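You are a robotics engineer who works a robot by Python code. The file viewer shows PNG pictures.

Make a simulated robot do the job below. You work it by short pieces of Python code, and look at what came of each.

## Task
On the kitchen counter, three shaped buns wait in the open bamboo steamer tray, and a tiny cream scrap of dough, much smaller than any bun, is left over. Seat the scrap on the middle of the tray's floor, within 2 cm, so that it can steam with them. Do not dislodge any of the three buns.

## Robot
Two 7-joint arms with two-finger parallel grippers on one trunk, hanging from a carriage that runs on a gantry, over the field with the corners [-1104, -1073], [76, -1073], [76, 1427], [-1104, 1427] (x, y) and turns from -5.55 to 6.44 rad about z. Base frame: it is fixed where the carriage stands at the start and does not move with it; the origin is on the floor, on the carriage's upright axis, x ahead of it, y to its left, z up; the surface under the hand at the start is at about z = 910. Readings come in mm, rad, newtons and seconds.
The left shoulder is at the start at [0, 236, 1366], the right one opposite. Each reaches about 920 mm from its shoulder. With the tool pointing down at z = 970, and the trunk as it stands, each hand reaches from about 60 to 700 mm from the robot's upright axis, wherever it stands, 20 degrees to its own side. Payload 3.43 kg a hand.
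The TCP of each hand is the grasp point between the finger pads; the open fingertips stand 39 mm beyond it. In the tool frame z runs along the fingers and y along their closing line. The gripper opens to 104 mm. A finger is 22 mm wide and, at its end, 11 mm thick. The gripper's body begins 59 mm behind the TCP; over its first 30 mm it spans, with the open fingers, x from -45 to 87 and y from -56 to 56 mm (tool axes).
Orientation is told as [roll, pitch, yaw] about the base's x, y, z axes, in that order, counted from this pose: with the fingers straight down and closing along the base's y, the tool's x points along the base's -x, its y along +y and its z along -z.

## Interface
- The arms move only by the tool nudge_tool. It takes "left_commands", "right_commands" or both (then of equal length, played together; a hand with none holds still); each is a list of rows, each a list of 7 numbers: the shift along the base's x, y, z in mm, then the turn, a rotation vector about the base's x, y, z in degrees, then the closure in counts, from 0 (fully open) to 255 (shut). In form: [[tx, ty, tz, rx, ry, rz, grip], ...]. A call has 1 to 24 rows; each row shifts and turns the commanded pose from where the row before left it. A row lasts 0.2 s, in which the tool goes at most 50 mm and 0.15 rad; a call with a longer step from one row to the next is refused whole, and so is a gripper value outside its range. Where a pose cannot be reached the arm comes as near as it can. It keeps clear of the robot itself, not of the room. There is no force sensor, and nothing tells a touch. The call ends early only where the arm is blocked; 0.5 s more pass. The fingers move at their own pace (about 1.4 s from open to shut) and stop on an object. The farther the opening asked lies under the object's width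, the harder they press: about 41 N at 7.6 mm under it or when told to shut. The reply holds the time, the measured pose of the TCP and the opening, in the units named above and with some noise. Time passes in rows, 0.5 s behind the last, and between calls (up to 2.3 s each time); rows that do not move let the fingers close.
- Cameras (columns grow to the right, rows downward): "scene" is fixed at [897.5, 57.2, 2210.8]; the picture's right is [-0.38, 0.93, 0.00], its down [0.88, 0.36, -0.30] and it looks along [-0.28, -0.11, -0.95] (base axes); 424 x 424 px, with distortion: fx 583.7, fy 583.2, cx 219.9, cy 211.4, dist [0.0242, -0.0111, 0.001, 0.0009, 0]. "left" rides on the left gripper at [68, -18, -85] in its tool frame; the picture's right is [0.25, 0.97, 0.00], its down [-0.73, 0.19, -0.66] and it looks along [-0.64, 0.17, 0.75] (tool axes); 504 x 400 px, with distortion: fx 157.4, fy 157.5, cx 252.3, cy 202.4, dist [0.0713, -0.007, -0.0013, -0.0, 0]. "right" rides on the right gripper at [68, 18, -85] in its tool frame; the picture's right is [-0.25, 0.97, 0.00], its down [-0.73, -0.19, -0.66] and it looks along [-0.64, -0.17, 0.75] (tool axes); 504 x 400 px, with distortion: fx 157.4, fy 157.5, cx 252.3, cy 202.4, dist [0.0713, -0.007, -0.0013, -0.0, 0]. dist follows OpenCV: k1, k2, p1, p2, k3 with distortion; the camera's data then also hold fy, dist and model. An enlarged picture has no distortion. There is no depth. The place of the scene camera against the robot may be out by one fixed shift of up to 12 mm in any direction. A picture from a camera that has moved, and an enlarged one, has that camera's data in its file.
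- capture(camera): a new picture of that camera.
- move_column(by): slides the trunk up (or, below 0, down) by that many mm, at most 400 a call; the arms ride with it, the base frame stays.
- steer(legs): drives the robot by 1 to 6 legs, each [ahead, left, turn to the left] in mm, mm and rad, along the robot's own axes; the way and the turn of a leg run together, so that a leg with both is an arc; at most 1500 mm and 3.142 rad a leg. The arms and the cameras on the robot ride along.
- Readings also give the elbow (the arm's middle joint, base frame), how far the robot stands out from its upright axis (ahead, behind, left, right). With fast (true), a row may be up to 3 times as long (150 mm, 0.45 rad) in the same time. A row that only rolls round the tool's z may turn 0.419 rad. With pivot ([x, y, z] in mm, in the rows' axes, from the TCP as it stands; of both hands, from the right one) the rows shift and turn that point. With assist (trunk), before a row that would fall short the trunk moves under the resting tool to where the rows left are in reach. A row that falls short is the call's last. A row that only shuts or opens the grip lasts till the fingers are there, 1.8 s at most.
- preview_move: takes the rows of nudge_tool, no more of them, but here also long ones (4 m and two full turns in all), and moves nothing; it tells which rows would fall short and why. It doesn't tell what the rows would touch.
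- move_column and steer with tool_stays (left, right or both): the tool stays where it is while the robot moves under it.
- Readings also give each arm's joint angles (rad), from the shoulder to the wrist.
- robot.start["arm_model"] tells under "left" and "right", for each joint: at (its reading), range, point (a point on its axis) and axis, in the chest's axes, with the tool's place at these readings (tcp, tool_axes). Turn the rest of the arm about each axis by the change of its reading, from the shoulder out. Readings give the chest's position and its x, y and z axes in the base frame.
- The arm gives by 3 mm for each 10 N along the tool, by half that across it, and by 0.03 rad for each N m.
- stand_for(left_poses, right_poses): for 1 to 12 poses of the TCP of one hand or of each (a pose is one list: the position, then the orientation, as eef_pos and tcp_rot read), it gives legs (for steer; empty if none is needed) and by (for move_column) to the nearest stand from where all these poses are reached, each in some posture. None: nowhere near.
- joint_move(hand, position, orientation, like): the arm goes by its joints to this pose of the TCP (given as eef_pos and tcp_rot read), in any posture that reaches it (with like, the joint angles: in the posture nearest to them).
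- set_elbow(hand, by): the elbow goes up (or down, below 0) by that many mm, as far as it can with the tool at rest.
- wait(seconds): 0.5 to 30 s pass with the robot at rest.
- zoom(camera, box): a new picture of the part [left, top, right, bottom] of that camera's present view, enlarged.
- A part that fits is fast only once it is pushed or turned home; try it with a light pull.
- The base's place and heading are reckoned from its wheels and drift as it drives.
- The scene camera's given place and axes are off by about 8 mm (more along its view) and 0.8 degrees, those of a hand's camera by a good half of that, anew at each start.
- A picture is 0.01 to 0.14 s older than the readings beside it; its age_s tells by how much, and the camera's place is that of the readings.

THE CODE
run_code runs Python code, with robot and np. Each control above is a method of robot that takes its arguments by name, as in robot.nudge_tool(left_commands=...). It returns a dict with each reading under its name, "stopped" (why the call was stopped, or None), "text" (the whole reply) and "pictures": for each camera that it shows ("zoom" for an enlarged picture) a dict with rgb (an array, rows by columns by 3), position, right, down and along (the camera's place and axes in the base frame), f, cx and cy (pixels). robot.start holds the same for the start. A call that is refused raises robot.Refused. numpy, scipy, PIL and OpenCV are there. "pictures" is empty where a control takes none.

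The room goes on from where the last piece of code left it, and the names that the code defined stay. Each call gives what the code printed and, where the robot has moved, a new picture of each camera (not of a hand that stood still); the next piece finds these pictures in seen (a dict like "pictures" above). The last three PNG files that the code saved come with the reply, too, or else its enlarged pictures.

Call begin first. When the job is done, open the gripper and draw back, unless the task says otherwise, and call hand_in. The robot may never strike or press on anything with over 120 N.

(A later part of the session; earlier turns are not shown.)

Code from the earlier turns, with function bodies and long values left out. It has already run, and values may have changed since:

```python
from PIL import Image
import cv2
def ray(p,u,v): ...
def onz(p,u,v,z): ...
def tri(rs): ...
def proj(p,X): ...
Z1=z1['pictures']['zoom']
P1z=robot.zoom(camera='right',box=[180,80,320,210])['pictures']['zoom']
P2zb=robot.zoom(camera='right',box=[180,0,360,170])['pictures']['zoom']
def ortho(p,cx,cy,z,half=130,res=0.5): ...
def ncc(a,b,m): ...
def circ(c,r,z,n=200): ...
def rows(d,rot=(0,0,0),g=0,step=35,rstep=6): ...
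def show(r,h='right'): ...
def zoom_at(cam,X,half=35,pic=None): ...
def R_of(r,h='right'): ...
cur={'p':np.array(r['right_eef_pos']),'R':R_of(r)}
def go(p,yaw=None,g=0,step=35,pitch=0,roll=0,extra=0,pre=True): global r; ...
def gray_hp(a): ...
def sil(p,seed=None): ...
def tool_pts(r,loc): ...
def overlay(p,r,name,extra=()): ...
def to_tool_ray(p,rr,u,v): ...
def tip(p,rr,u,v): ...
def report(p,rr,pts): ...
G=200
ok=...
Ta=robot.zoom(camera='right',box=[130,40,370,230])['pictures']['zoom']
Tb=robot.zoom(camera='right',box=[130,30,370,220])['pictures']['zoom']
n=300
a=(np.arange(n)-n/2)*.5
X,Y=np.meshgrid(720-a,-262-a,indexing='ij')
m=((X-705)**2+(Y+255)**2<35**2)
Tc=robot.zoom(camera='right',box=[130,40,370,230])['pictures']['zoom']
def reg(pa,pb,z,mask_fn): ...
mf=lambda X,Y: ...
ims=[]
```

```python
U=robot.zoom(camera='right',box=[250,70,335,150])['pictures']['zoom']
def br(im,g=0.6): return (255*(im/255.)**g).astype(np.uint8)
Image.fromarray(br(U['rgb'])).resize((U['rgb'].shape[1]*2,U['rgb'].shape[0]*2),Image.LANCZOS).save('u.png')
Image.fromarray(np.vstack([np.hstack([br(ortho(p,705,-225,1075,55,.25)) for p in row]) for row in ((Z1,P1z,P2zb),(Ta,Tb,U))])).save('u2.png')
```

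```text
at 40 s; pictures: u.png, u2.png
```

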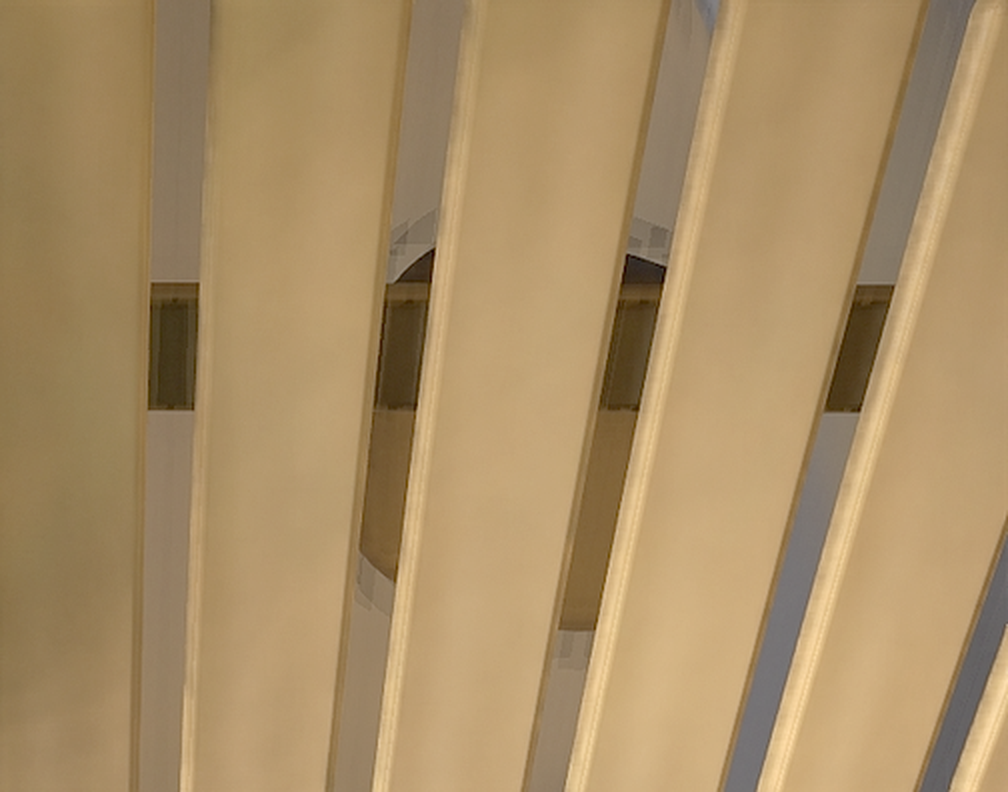

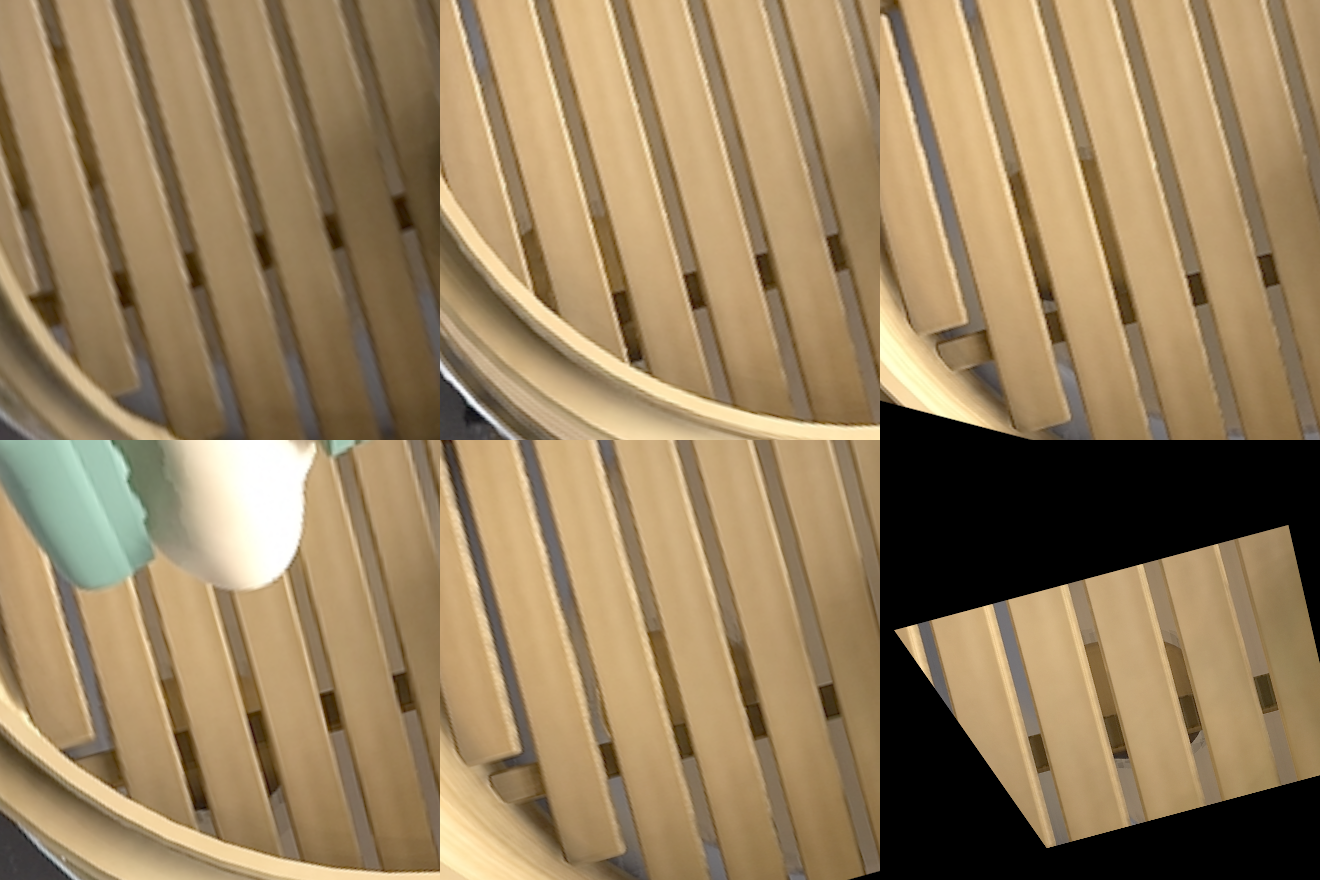

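```python
def r_from_ortho(p,u,v):
    X=np.array([705+(220-v)*.25,-225+(220-u)*.25,1075]);o=np.array(p['position']);d=X-o;return o,d/np.linalg.norm(d)
print(tri([r_from_ortho(P2zb,190,235),r_from_ortho(U,263,258),r_from_ortho(Ta,220,300),r_from_ortho(P1z,135,295)]))
go((739.3,-263.7,1128),30,g=G,step=4,extra=2)
Td=robot.zoom(camera='right',box=[195,135,305,222])['pictures']['zoom']
Te=robot.zoom(camera='right',box=[130,40,370,230])['pictures']['zoom']
for pa,pb,nm in [(Tb,Te,'be'),(P2zb,Te,'2e'),(Tc,Te,'ce')]:
    print(nm,reg(pa,pb,1092,lambda X,Y:mf(X,Y)&(X<712)&(X>685)))
```

```text
(array([ 708.5, -207. ,  981.6]), [5.718199394992749, 3.3352800492986496, 6.4264425538526275, 5.1540545560872415])
None 42.1 right [741.0, -263.9, 1128.7] [0.0, 0.0, 0.517] 21.7 [0.042, 0.923, 0.351, 0.501, 2.353, 2.22, 1.792] [364.0, -248.3, 1301.3] [70.5, -0.2, 1410.8]
be (np.float32(0.95), array([-1.3,  0. ,  3. ,  2.4]), np.float64(1087.6))
2e (np.float32(0.89), array([-2. ,  0. ,  1.9,  5.2]), np.float64(1088.0))
ce (np.float32(0.98), array([-1.8, -0.1,  6.2,  3.2]), np.float64(1077.1))
at 42 s; pictures: scene, right, 106_zoom.png, 107_zoom.png
```

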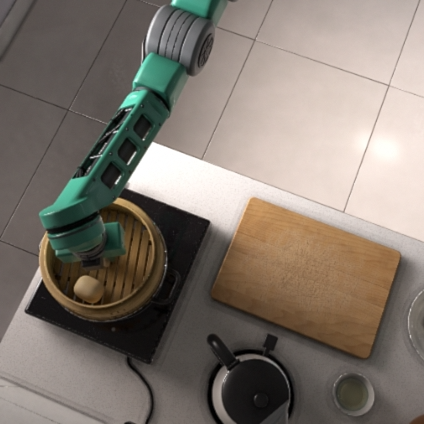

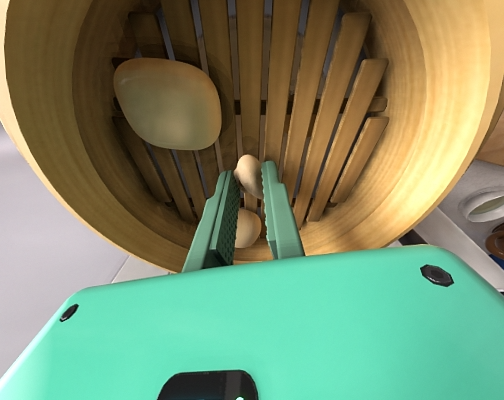

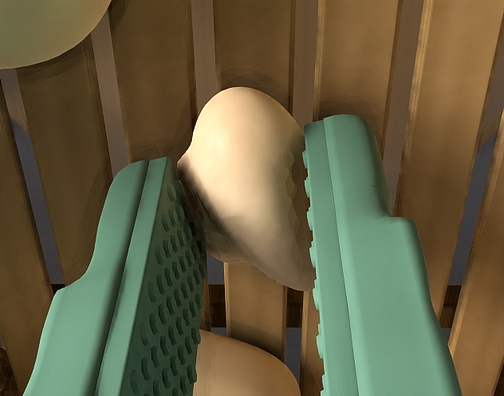

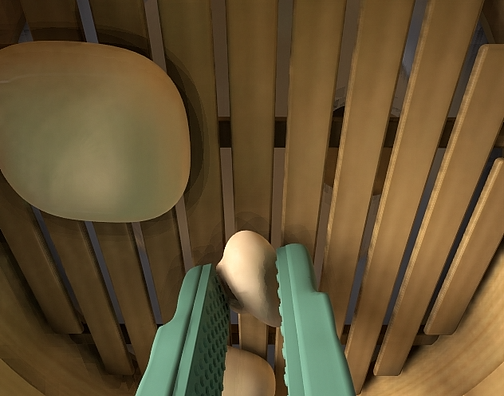

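```python
ims=[Td['rgb']]
for dz in (-3.5,-3,-2.5):
    r=robot.nudge_tool(right_commands=[[0,0,dz/2,0,0,0,G]]*2+[[0,0,0,0,0,0,G]]);show(r)
    ims.append(robot.zoom(camera='right',box=[195,135,305,222])['pictures']['zoom']['rgb'])
    a=cv2.cvtColor(ims[0],cv2.COLOR_RGB2GRAY).astype(float);b=cv2.cvtColor(ims[-1],cv2.COLOR_RGB2GRAY).astype(float)
    e=lambda x:int(np.argmax(np.diff(x[70:130,232:246].mean(1))))+70
    print('top edge',e(a),e(b))
    if abs(e(a)-e(b))>=2: break
while len(ims)<4: ims.append(ims[-1]*0)
Image.fromarray(np.vstack([np.hstack(ims[:2]),np.hstack(ims[2:])])).save('d.png')
```

```text
None 42.8 right [739.8, -263.5, 1125.0] [0.0, -0.002, 0.517] 21.7 [0.042, 0.922, 0.346, 0.504, 2.358, 2.211, 1.798] [363.9, -251.0, 1302.4] [70.4, -0.2, 1410.8]
top edge 86 86
None 43.5 right [739.1, -263.9, 1122.2] [0.0, -0.002, 0.519] 21.7 [0.04, 0.916, 0.344, 0.508, 2.361, 2.208, 1.803] [363.0, -247.6, 1297.9] [70.3, -0.2, 1410.8]
top edge 86 86
None 44.3 right [740.5, -263.7, 1118.8] [0.0, -0.002, 0.519] 21.7 [0.042, 0.92, 0.333, 0.506, 2.368, 2.196, 1.808] [362.4, -245.7, 1300.5] [70.4, -0.2, 1410.8]
top edge 86 92
at 44 s; pictures: scene, right, d.png
```

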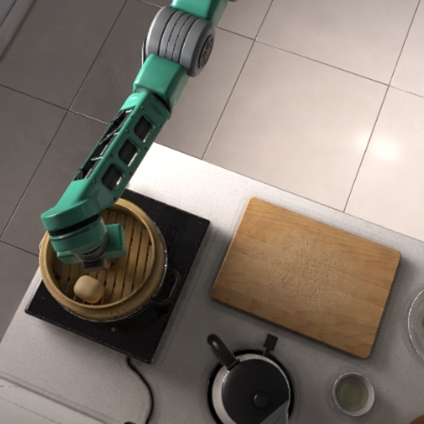

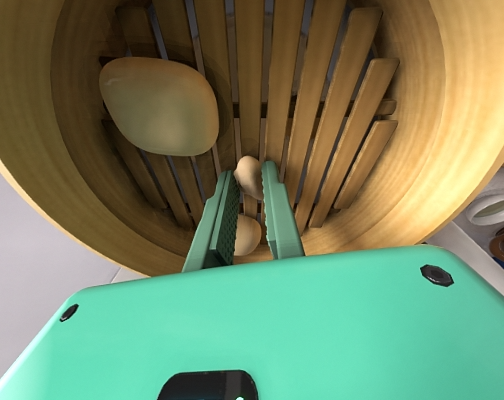

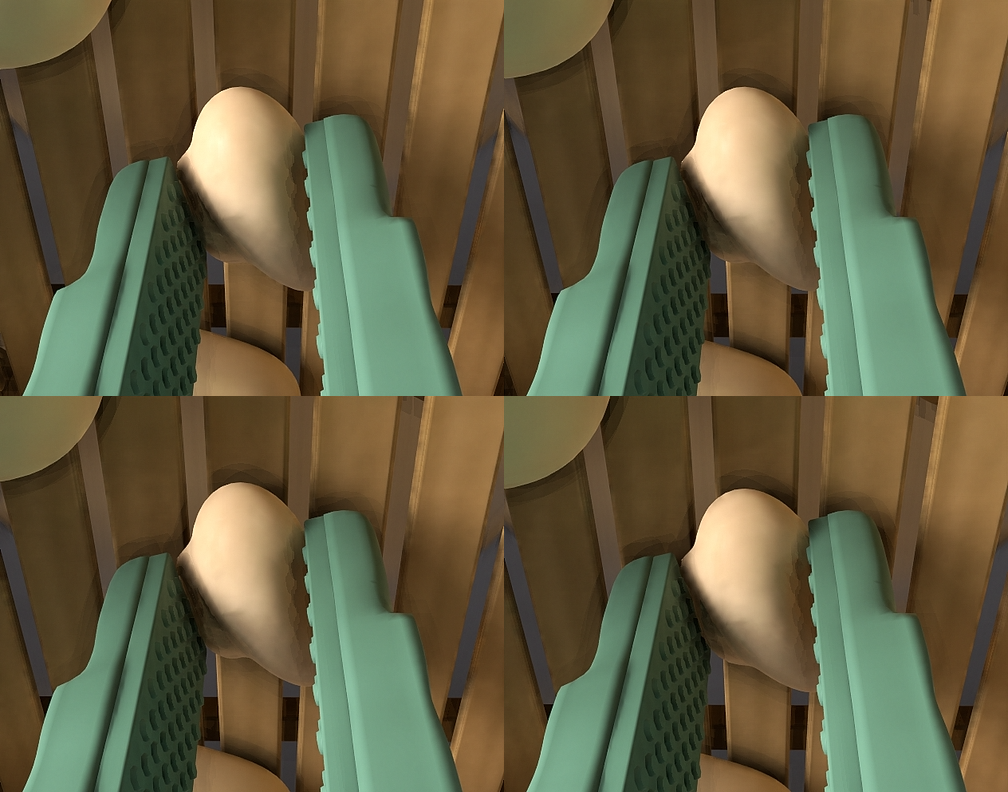

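```python
r=robot.nudge_tool(right_commands=[[0,0,1,0,0,0,190],[0,0,1,0,0,0,180],[0,0,0,0,0,0,170],[0,0,0,0,0,0,158],[0,0,0,0,0,0,158],[0,0,0,0,0,0,158]]);show(r)
Tf=robot.zoom(camera='right',box=[195,135,305,222])['pictures']['zoom']
```

```text
None 45.8 right [741.3, -262.9, 1121.8] [0.0, -0.002, 0.519] 39.0 [0.042, 0.922, 0.337, 0.506, 2.365, 2.201, 1.805] [367.0, -247.7, 1297.8] [70.4, -0.2, 1410.8]
at 46 s; pictures: scene, right, 117_zoom.png
```

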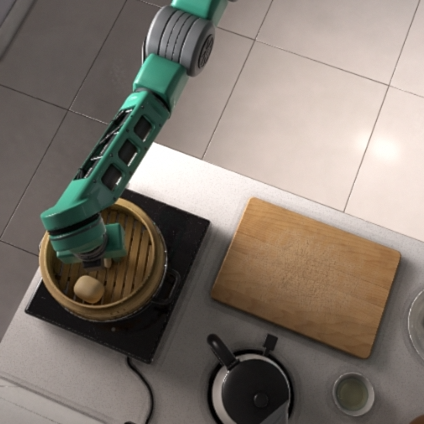

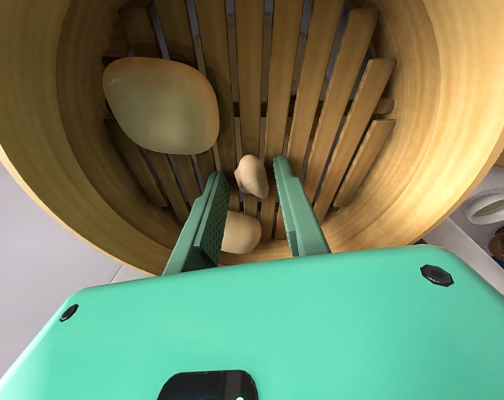

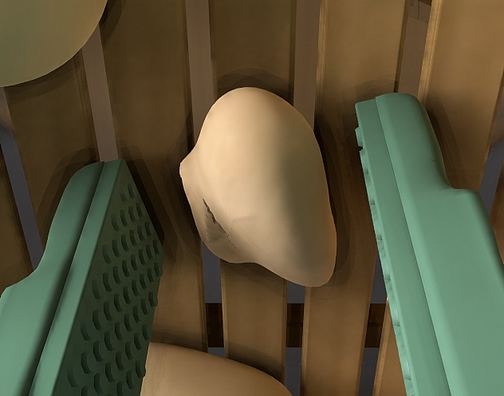

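```python
cur['p']=np.array(r['right_eef_pos']);cur['R']=R_of(r)
go((740,-263,1160),30,g=158,step=8)
go((740,-263,1240),30,g=158,step=20)
go((750,-285,1320),0,g=0,step=20,extra=4)
F1=robot.zoom(camera='right',box=[180,0,360,170])['pictures']['zoom']
ims=[]
for p in (P2zb,F1):
    im=ortho(p,737.4,-264.3,1092,130,.4);cv2.drawMarker(im,(325,325),(0,0,255),cv2.MARKER_CROSS,20,1);cv2.circle(im,(325,325),50,(0,0,255),1);cv2.circle(im,(325,325),250,(0,0,255),1);ims.append(im)
Image.fromarray(np.hstack(ims)).save('o.png')
```

```text
None 47.3 right [739.4, -263.1, 1158.8] [-0.002, -0.003, 0.524] 39.0 [0.042, 0.939, 0.401, 0.501, 2.283, 2.33, 1.714] [368.1, -248.8, 1310.1] [70.1, -0.8, 1405.4]
None 48.7 right [739.3, -263.1, 1238.6] [0.0, -0.001, 0.524] 39.0 [0.04, 1.059, 0.471, 0.396, 2.162, 2.496, 1.595] [373.7, -245.7, 1356.9] [70.0, -0.8, 1405.4]
None 50.8 right [748.6, -283.6, 1319.7] [0.001, 0.002, 0.002] 104.0 [0.072, 1.408, 0.211, 0.347, 2.093, 2.583, 2.018] [387.5, -259.7, 1423.0] [70.1, -0.8, 1405.4]
at 51 s; pictures: scene, right, o.png
```

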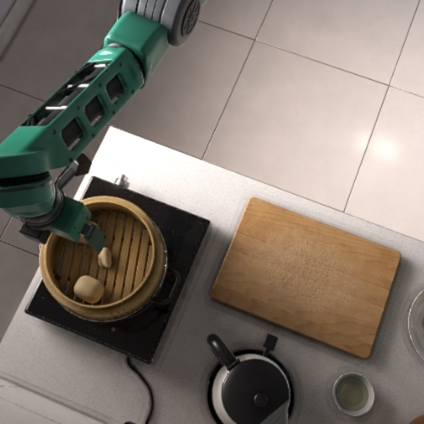

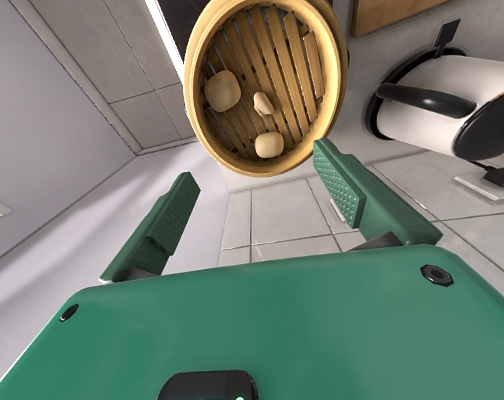

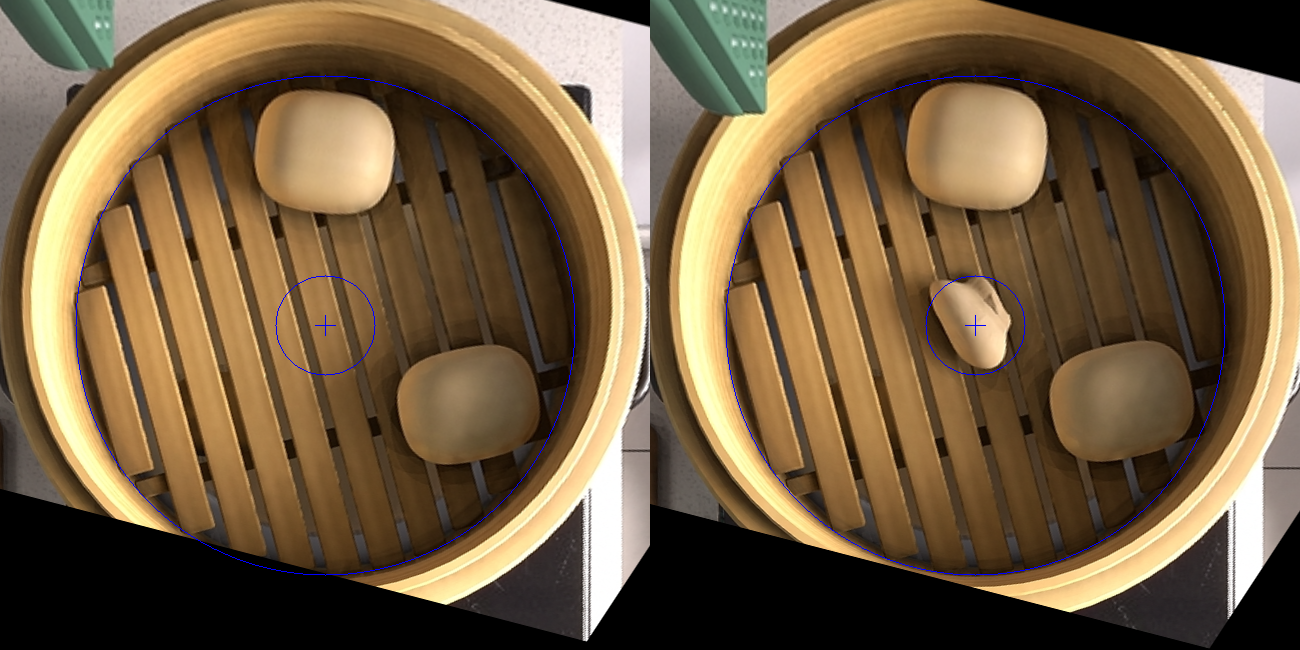

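```python
go((660,-235,1305),0,g=0,step=30)
rw=rows([0,0,100],rot=(0,0,40))
t=robot.preview_move(left_commands=rw)['text'];print(t)
if 'every row' in t: r=robot.nudge_tool(left_commands=rw);show(r,'left')
r=robot.steer(legs=[[-100,0,0]]);show(r)
robot.wait(seconds=5)
F2=robot.zoom(camera='scene',box=[20,170,200,350])['pictures']['zoom']
Image.fromarray(np.hstack([Z1['rgb'],F2['rgb'],np.abs(Z1['rgb'].astype(int)-F2['rgb']).clip(0,85).astype(np.uint8)*3])).save('cmp.png')
```

```text
None 52.2 right [661.7, -236.0, 1307.6] [0.001, 0.002, 0.004] 104.0 [0.002, 0.7, 1.239, 0.126, 1.831, 2.88, 1.824] [313.2, -236.2, 1375.3] [70.3, -0.8, 1405.4]
every row is in reach
None 54.1 left [613.0, 405.4, 1226.7] [0.003, -0.002, -0.612] 103.9 [0.302, 0.353, 1.274, 0.41, 1.941, 2.758, 1.028] [275.5, 301.7, 1306.4] [70.3, 0.2, 1411.1]
None 55.5 right [560.7, -238.0, 1306.7] [0.001, 0.003, 0.004] 104.0 [0.002, 0.682, 1.236, 0.145, 1.836, 2.873, 1.831] [209.0, -234.8, 1376.8] [-30.5, -0.2, 1411.9]
at 61 s; pictures: scene, right, left, cmp.png
```

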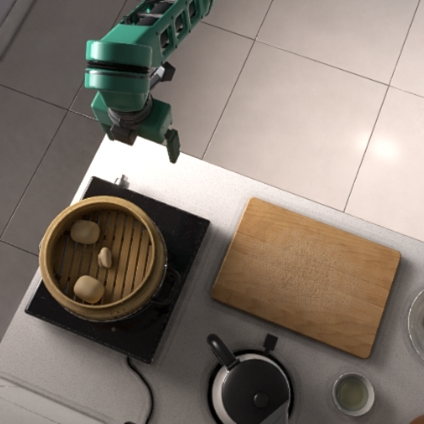

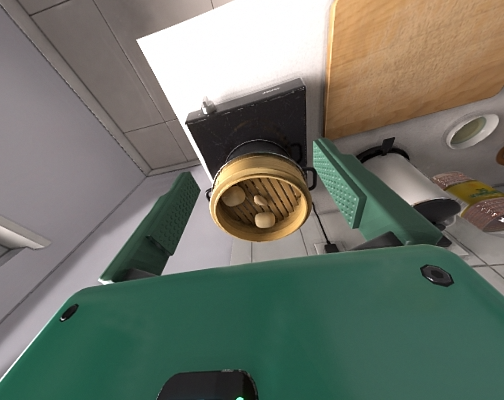

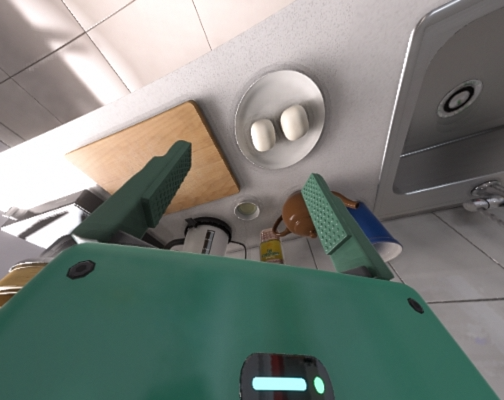

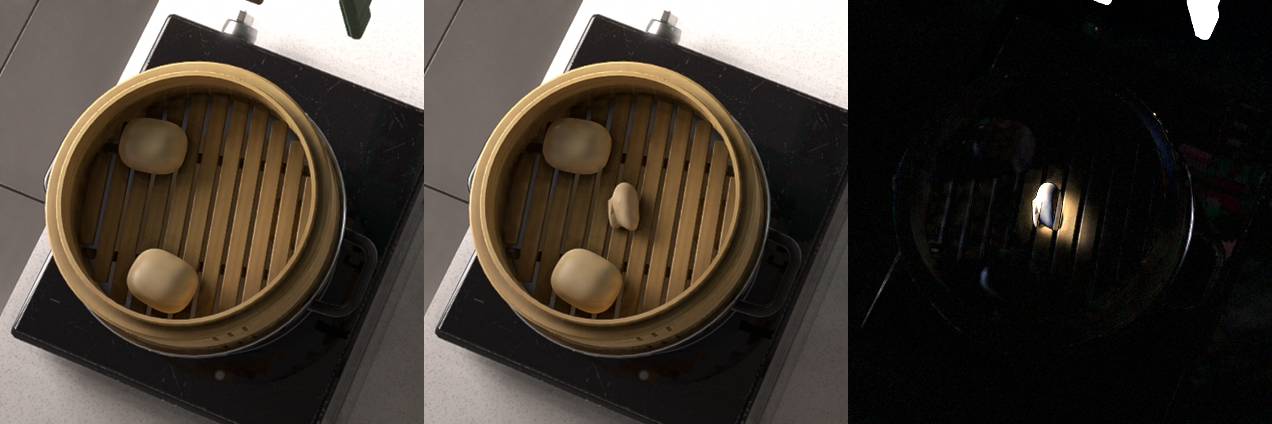

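Request:
hand_in()

```text
Handed in.
```

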